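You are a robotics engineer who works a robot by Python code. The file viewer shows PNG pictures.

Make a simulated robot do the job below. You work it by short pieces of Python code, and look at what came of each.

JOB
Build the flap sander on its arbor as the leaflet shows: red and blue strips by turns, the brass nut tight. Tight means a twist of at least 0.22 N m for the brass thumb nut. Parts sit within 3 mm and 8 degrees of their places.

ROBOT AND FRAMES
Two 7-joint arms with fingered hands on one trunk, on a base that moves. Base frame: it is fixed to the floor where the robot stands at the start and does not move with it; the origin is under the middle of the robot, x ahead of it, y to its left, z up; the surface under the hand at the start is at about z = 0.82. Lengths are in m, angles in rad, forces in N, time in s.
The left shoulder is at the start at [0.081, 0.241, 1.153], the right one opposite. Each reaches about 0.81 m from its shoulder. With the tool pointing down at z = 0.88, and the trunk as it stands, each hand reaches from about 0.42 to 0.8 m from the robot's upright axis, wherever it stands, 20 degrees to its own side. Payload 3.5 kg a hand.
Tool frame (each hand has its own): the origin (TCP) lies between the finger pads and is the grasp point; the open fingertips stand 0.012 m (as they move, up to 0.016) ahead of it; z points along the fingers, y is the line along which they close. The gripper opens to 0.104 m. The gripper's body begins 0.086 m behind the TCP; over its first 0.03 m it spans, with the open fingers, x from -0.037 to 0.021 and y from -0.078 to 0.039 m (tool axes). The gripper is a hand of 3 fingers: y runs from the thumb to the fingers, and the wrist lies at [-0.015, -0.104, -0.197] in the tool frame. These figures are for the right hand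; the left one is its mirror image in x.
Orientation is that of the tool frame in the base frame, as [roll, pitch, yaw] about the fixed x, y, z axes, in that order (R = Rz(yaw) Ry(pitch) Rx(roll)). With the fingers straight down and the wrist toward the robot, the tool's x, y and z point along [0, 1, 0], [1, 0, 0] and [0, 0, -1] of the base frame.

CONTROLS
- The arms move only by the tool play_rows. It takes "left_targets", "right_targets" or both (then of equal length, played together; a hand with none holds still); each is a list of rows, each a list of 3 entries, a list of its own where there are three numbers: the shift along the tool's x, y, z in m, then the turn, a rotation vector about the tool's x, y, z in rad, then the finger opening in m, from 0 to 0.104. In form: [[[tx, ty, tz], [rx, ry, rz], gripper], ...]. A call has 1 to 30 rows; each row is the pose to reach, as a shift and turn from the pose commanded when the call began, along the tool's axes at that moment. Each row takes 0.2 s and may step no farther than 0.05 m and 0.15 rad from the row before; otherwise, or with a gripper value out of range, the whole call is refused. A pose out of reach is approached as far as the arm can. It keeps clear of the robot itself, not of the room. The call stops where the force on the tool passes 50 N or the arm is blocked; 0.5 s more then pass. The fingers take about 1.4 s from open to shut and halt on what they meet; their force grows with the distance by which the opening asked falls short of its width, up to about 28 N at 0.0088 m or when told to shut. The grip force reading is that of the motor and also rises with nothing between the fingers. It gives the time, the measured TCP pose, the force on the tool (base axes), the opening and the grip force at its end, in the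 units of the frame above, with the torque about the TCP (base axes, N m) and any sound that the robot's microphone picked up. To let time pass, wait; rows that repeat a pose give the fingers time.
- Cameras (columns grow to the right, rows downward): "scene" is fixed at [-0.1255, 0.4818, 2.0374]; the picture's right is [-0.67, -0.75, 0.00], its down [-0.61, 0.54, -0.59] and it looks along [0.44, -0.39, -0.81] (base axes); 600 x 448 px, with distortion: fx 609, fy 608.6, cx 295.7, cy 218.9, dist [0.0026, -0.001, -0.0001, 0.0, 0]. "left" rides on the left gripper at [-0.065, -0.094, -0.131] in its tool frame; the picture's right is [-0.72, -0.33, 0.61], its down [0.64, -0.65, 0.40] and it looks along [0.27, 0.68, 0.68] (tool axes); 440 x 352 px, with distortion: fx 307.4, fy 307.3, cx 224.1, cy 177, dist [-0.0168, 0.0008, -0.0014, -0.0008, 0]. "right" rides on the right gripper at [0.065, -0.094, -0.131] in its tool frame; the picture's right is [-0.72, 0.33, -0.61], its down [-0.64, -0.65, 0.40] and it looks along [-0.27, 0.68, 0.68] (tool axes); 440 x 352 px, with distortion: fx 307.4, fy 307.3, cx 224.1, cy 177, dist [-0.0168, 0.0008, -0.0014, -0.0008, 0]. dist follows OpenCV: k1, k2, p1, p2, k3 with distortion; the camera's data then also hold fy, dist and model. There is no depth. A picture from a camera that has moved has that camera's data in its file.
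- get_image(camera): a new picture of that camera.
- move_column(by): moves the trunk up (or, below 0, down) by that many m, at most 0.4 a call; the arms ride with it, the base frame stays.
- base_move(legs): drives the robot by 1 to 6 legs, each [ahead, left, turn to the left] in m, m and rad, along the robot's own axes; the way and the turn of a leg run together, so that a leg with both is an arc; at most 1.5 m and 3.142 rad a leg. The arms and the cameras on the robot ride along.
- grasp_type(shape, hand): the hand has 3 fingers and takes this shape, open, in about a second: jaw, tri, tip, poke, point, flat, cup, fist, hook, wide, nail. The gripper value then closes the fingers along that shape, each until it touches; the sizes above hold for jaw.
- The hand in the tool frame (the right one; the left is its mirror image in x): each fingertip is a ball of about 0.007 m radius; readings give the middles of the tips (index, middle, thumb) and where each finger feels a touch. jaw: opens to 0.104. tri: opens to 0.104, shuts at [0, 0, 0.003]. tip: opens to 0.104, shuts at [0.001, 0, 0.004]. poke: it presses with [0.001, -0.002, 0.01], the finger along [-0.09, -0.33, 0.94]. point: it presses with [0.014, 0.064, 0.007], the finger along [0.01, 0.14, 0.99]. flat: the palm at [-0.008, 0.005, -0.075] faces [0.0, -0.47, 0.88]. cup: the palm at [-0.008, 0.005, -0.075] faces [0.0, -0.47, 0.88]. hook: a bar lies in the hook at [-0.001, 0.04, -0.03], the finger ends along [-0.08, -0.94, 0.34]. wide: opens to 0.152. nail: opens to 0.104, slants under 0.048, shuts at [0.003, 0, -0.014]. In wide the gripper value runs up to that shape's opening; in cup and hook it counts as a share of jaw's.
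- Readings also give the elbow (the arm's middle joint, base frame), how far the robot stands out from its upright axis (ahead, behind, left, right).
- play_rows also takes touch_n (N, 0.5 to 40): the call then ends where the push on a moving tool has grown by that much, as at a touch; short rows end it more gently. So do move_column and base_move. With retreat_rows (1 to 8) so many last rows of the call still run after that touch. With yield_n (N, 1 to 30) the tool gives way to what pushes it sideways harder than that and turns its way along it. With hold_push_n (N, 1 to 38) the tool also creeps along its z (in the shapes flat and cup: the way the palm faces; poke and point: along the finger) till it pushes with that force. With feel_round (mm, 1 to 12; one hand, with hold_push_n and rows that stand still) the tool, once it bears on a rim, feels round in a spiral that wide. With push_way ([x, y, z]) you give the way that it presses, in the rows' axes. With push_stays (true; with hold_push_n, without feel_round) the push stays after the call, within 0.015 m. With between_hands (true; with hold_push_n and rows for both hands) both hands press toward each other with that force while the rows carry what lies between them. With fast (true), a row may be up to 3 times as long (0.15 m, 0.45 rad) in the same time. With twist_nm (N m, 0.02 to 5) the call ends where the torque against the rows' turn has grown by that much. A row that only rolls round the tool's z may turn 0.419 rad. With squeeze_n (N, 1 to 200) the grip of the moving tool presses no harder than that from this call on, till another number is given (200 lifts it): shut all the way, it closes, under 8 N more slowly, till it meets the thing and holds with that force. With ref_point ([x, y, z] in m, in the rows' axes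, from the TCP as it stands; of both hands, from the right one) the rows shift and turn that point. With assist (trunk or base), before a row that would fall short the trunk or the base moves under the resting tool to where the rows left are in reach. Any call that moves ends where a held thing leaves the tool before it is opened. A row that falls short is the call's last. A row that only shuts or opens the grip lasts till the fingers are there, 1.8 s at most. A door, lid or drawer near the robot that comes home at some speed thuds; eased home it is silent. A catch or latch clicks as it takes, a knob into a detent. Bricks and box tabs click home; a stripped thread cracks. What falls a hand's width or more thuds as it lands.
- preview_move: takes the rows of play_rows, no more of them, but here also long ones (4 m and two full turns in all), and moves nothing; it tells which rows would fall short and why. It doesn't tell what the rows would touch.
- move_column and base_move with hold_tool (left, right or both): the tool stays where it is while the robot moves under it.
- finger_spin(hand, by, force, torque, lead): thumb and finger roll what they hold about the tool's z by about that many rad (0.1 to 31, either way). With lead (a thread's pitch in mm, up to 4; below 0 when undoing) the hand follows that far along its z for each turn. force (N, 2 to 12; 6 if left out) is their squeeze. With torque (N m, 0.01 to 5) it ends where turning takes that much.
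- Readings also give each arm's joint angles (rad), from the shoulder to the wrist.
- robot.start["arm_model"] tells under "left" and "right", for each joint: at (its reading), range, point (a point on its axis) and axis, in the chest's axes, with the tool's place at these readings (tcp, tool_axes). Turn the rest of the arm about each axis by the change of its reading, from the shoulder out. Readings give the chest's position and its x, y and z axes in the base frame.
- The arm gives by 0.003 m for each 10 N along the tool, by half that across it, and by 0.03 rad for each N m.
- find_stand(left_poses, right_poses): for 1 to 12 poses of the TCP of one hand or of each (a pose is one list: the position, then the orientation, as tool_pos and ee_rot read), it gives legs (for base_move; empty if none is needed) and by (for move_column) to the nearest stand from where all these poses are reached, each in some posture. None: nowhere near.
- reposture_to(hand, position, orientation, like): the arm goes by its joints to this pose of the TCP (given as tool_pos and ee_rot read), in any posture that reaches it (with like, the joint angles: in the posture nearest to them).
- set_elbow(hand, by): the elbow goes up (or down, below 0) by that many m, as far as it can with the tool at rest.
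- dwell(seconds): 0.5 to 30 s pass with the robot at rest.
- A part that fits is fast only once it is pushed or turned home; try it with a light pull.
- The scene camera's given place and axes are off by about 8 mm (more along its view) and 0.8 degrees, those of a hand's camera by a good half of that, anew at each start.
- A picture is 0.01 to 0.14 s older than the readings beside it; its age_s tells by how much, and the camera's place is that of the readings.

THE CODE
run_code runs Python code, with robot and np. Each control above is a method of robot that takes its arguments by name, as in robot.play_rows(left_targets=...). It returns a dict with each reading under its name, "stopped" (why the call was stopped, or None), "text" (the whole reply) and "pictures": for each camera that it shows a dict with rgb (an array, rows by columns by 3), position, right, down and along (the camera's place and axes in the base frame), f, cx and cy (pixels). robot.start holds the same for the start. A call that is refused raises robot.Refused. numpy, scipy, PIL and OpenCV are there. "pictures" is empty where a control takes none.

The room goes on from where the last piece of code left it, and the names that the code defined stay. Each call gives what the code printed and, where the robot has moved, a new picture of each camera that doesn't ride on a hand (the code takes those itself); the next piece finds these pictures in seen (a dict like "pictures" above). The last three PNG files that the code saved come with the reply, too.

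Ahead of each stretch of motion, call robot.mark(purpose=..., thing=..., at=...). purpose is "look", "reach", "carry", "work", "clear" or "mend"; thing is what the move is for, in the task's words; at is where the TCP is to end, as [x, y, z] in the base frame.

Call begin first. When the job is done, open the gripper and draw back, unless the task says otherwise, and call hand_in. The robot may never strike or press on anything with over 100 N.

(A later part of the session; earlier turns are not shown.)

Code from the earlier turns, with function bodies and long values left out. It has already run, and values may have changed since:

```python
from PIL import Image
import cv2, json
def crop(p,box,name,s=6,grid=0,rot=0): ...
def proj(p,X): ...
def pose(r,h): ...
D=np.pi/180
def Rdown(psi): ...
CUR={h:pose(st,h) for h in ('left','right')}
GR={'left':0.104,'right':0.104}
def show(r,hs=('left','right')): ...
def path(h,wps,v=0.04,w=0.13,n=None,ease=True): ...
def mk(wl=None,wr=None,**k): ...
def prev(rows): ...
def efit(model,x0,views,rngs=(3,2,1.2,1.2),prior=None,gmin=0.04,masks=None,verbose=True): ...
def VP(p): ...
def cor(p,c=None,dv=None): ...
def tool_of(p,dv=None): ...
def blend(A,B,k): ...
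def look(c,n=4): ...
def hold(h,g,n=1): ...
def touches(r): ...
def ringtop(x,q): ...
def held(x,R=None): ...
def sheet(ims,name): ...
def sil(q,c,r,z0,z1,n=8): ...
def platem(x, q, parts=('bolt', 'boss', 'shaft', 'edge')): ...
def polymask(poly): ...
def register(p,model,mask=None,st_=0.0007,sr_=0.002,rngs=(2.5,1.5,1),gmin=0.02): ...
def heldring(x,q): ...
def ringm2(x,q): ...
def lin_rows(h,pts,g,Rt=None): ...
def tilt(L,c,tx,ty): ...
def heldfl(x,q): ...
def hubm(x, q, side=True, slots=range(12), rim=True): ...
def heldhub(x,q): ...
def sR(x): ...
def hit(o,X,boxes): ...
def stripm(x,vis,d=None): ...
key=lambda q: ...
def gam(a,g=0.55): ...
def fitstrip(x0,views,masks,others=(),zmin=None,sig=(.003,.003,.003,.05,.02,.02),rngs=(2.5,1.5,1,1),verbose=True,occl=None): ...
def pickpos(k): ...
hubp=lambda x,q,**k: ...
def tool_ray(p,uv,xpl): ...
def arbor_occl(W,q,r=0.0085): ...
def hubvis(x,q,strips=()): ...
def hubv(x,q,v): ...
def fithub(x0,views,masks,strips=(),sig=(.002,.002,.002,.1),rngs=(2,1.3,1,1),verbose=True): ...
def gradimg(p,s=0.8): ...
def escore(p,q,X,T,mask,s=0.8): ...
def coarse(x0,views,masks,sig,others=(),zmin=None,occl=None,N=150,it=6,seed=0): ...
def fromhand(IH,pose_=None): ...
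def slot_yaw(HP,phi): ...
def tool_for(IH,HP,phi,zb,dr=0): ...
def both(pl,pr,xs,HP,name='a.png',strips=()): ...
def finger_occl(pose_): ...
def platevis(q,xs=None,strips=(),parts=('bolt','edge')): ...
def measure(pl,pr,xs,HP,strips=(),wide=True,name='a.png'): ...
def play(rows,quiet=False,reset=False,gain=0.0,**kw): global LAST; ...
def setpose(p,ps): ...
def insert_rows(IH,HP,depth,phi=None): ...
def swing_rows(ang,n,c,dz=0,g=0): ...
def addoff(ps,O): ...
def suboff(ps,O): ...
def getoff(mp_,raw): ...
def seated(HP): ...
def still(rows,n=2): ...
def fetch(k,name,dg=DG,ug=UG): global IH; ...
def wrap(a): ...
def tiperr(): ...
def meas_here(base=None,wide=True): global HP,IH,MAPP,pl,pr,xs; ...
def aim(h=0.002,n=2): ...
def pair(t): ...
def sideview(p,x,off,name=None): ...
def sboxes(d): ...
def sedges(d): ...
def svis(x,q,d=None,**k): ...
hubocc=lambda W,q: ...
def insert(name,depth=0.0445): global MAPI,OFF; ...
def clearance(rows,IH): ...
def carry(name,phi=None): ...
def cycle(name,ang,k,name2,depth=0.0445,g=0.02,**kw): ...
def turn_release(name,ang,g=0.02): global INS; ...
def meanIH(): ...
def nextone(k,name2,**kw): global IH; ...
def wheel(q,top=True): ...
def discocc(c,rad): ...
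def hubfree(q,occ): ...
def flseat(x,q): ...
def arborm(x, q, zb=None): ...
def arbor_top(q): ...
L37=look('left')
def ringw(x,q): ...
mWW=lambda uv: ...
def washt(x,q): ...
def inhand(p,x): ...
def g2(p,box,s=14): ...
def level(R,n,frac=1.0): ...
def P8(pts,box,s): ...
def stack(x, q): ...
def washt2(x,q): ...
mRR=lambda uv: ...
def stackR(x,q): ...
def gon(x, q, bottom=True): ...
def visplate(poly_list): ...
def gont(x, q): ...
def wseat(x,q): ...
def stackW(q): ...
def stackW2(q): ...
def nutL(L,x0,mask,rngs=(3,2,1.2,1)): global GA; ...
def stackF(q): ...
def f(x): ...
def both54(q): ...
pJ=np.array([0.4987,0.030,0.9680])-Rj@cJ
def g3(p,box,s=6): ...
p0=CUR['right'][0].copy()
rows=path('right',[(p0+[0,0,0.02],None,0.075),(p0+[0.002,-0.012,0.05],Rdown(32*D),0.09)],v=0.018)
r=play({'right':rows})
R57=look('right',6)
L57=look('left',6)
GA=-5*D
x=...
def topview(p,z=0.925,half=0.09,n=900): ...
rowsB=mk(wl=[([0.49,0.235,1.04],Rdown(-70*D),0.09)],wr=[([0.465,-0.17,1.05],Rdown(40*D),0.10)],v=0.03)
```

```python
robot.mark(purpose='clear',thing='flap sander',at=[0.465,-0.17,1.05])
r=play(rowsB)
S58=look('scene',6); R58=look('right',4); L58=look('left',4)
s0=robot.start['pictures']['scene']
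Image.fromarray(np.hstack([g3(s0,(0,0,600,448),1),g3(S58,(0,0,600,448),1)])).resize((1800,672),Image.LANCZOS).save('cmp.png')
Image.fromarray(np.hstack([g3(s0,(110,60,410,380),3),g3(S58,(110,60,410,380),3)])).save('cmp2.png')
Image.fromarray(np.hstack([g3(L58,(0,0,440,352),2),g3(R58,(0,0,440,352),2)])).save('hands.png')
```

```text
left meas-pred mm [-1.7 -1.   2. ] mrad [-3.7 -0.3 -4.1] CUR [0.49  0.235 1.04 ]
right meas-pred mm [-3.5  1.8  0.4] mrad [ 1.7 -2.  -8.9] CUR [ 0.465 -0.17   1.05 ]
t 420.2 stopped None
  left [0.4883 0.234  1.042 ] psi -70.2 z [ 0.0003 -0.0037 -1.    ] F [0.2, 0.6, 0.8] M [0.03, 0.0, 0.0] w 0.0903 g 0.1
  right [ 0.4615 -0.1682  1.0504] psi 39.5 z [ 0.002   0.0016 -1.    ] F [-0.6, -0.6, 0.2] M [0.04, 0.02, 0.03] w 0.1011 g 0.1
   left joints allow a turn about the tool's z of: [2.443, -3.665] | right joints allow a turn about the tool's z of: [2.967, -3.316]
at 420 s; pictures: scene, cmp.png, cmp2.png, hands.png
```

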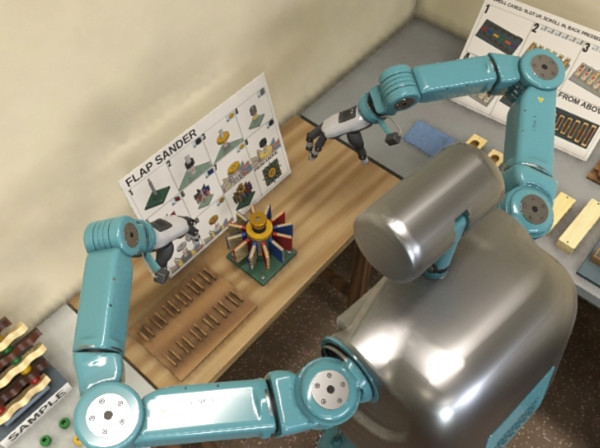

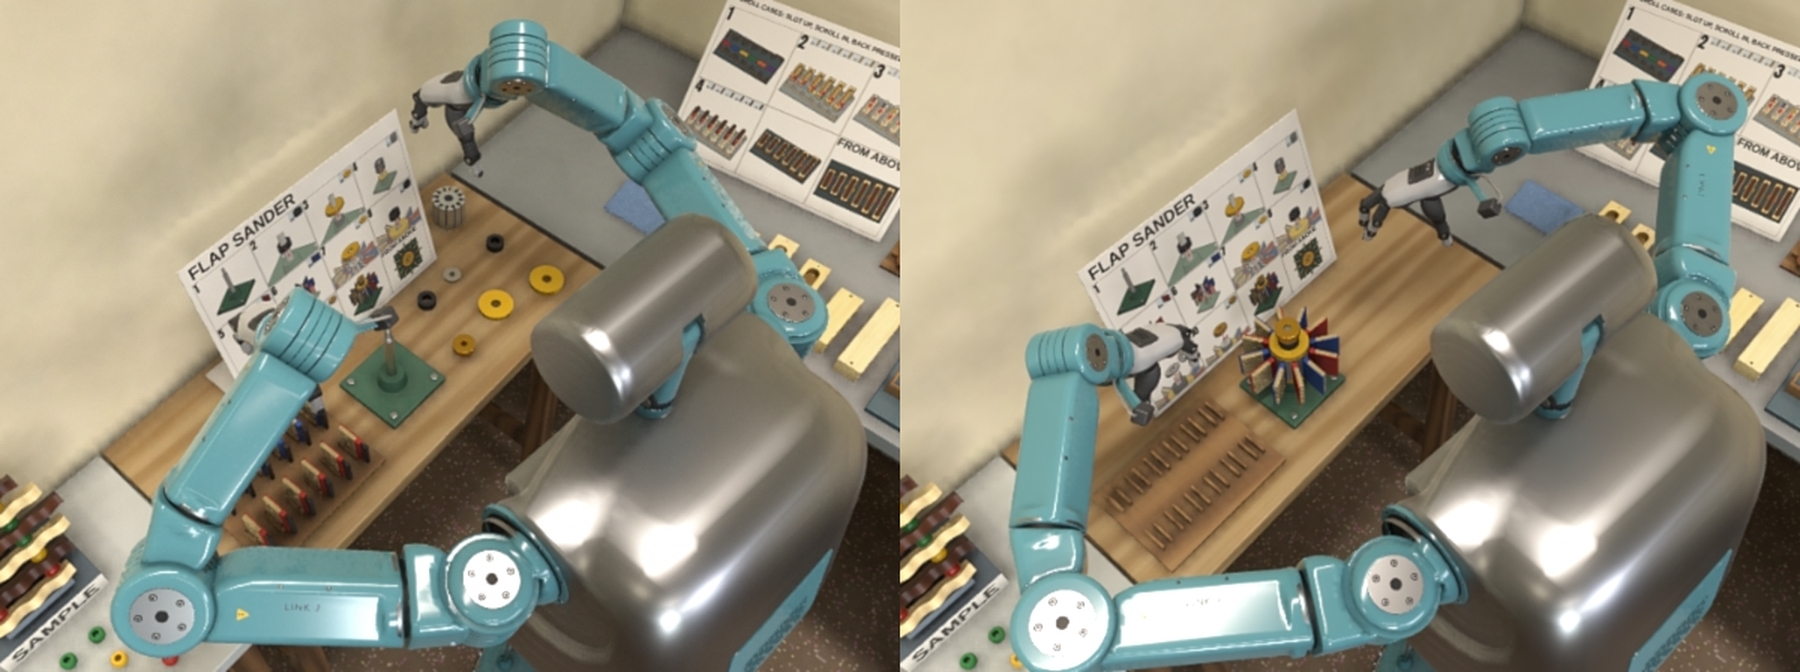

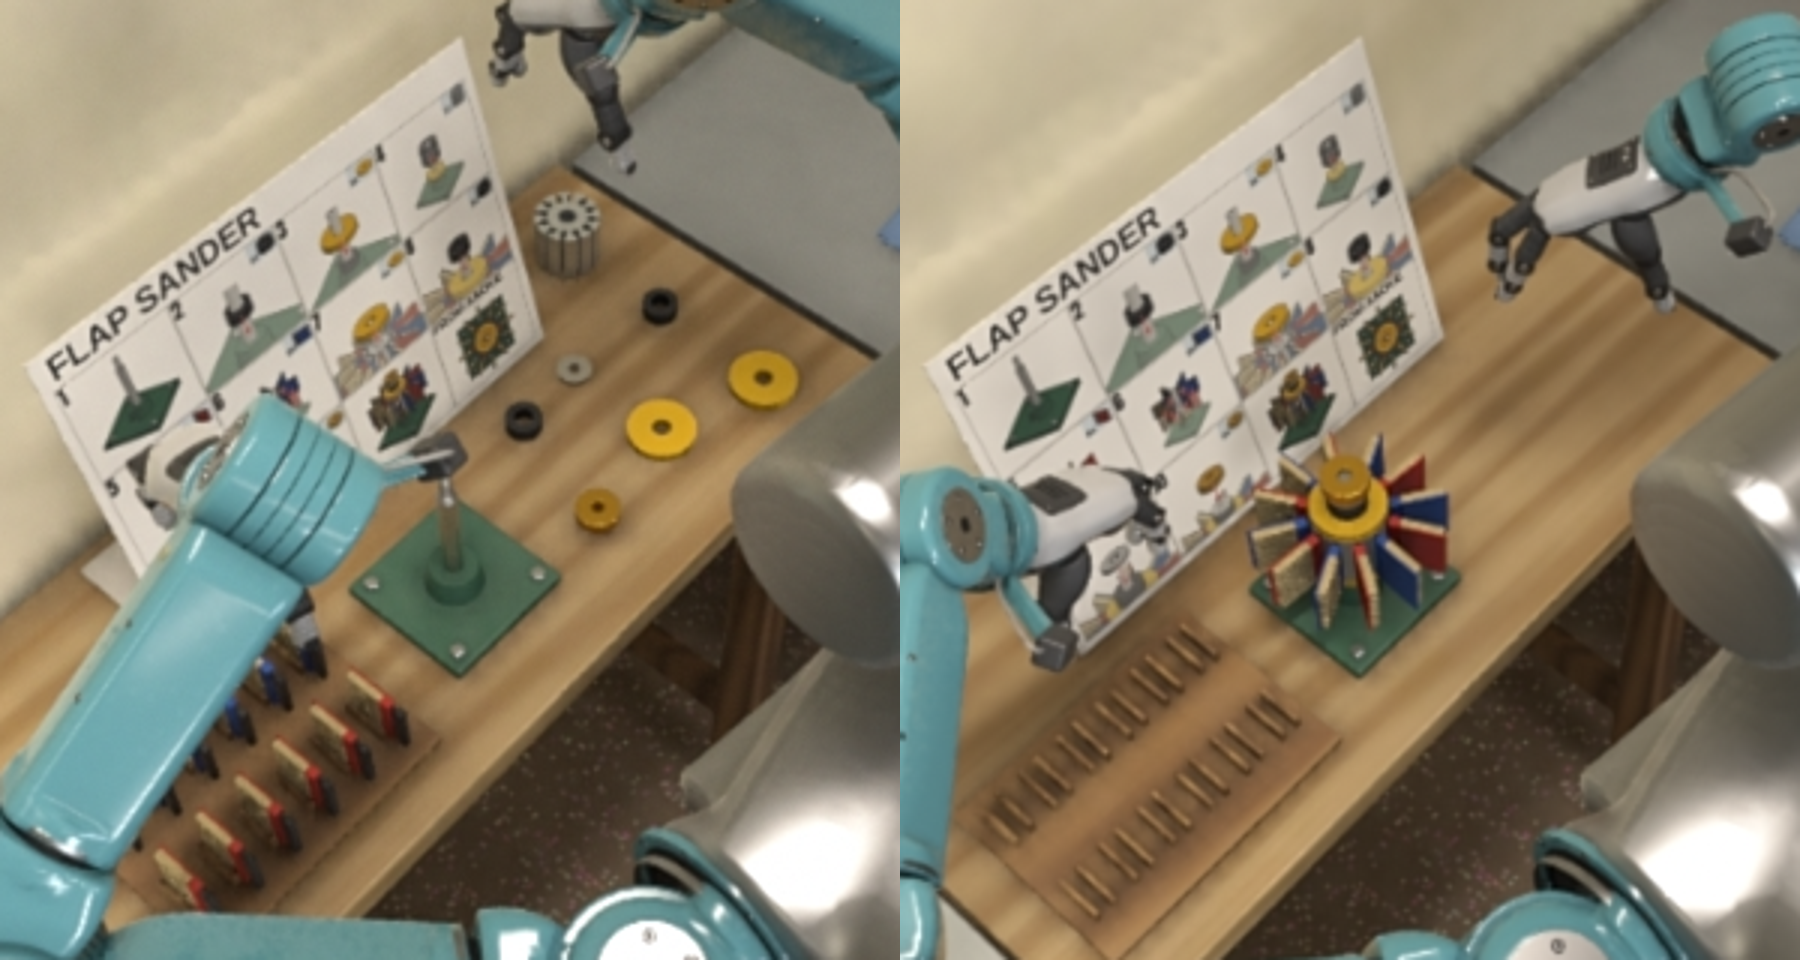

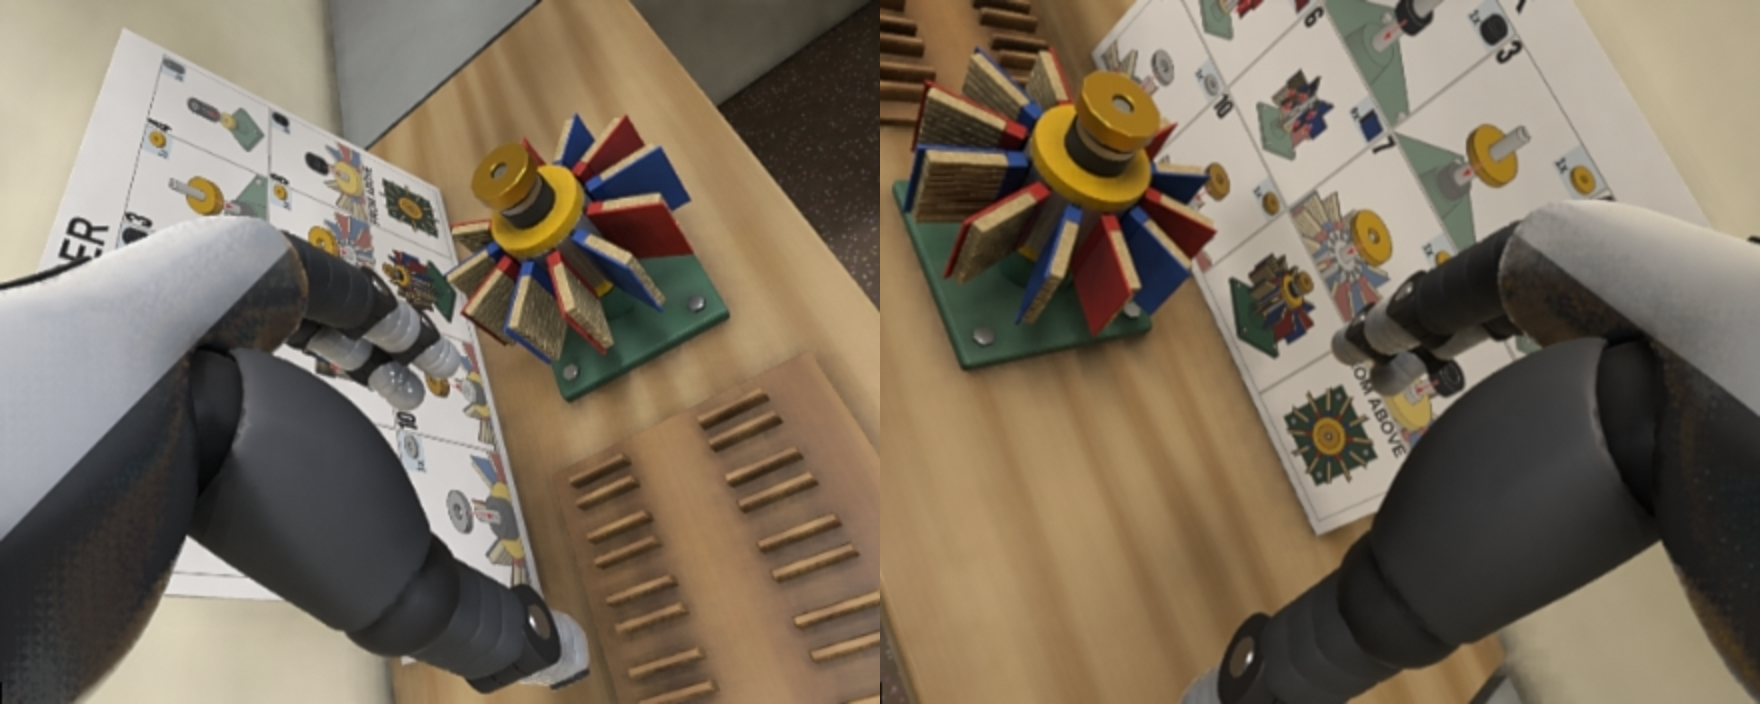

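Request:
hand_in()

```text
Handed in.
```

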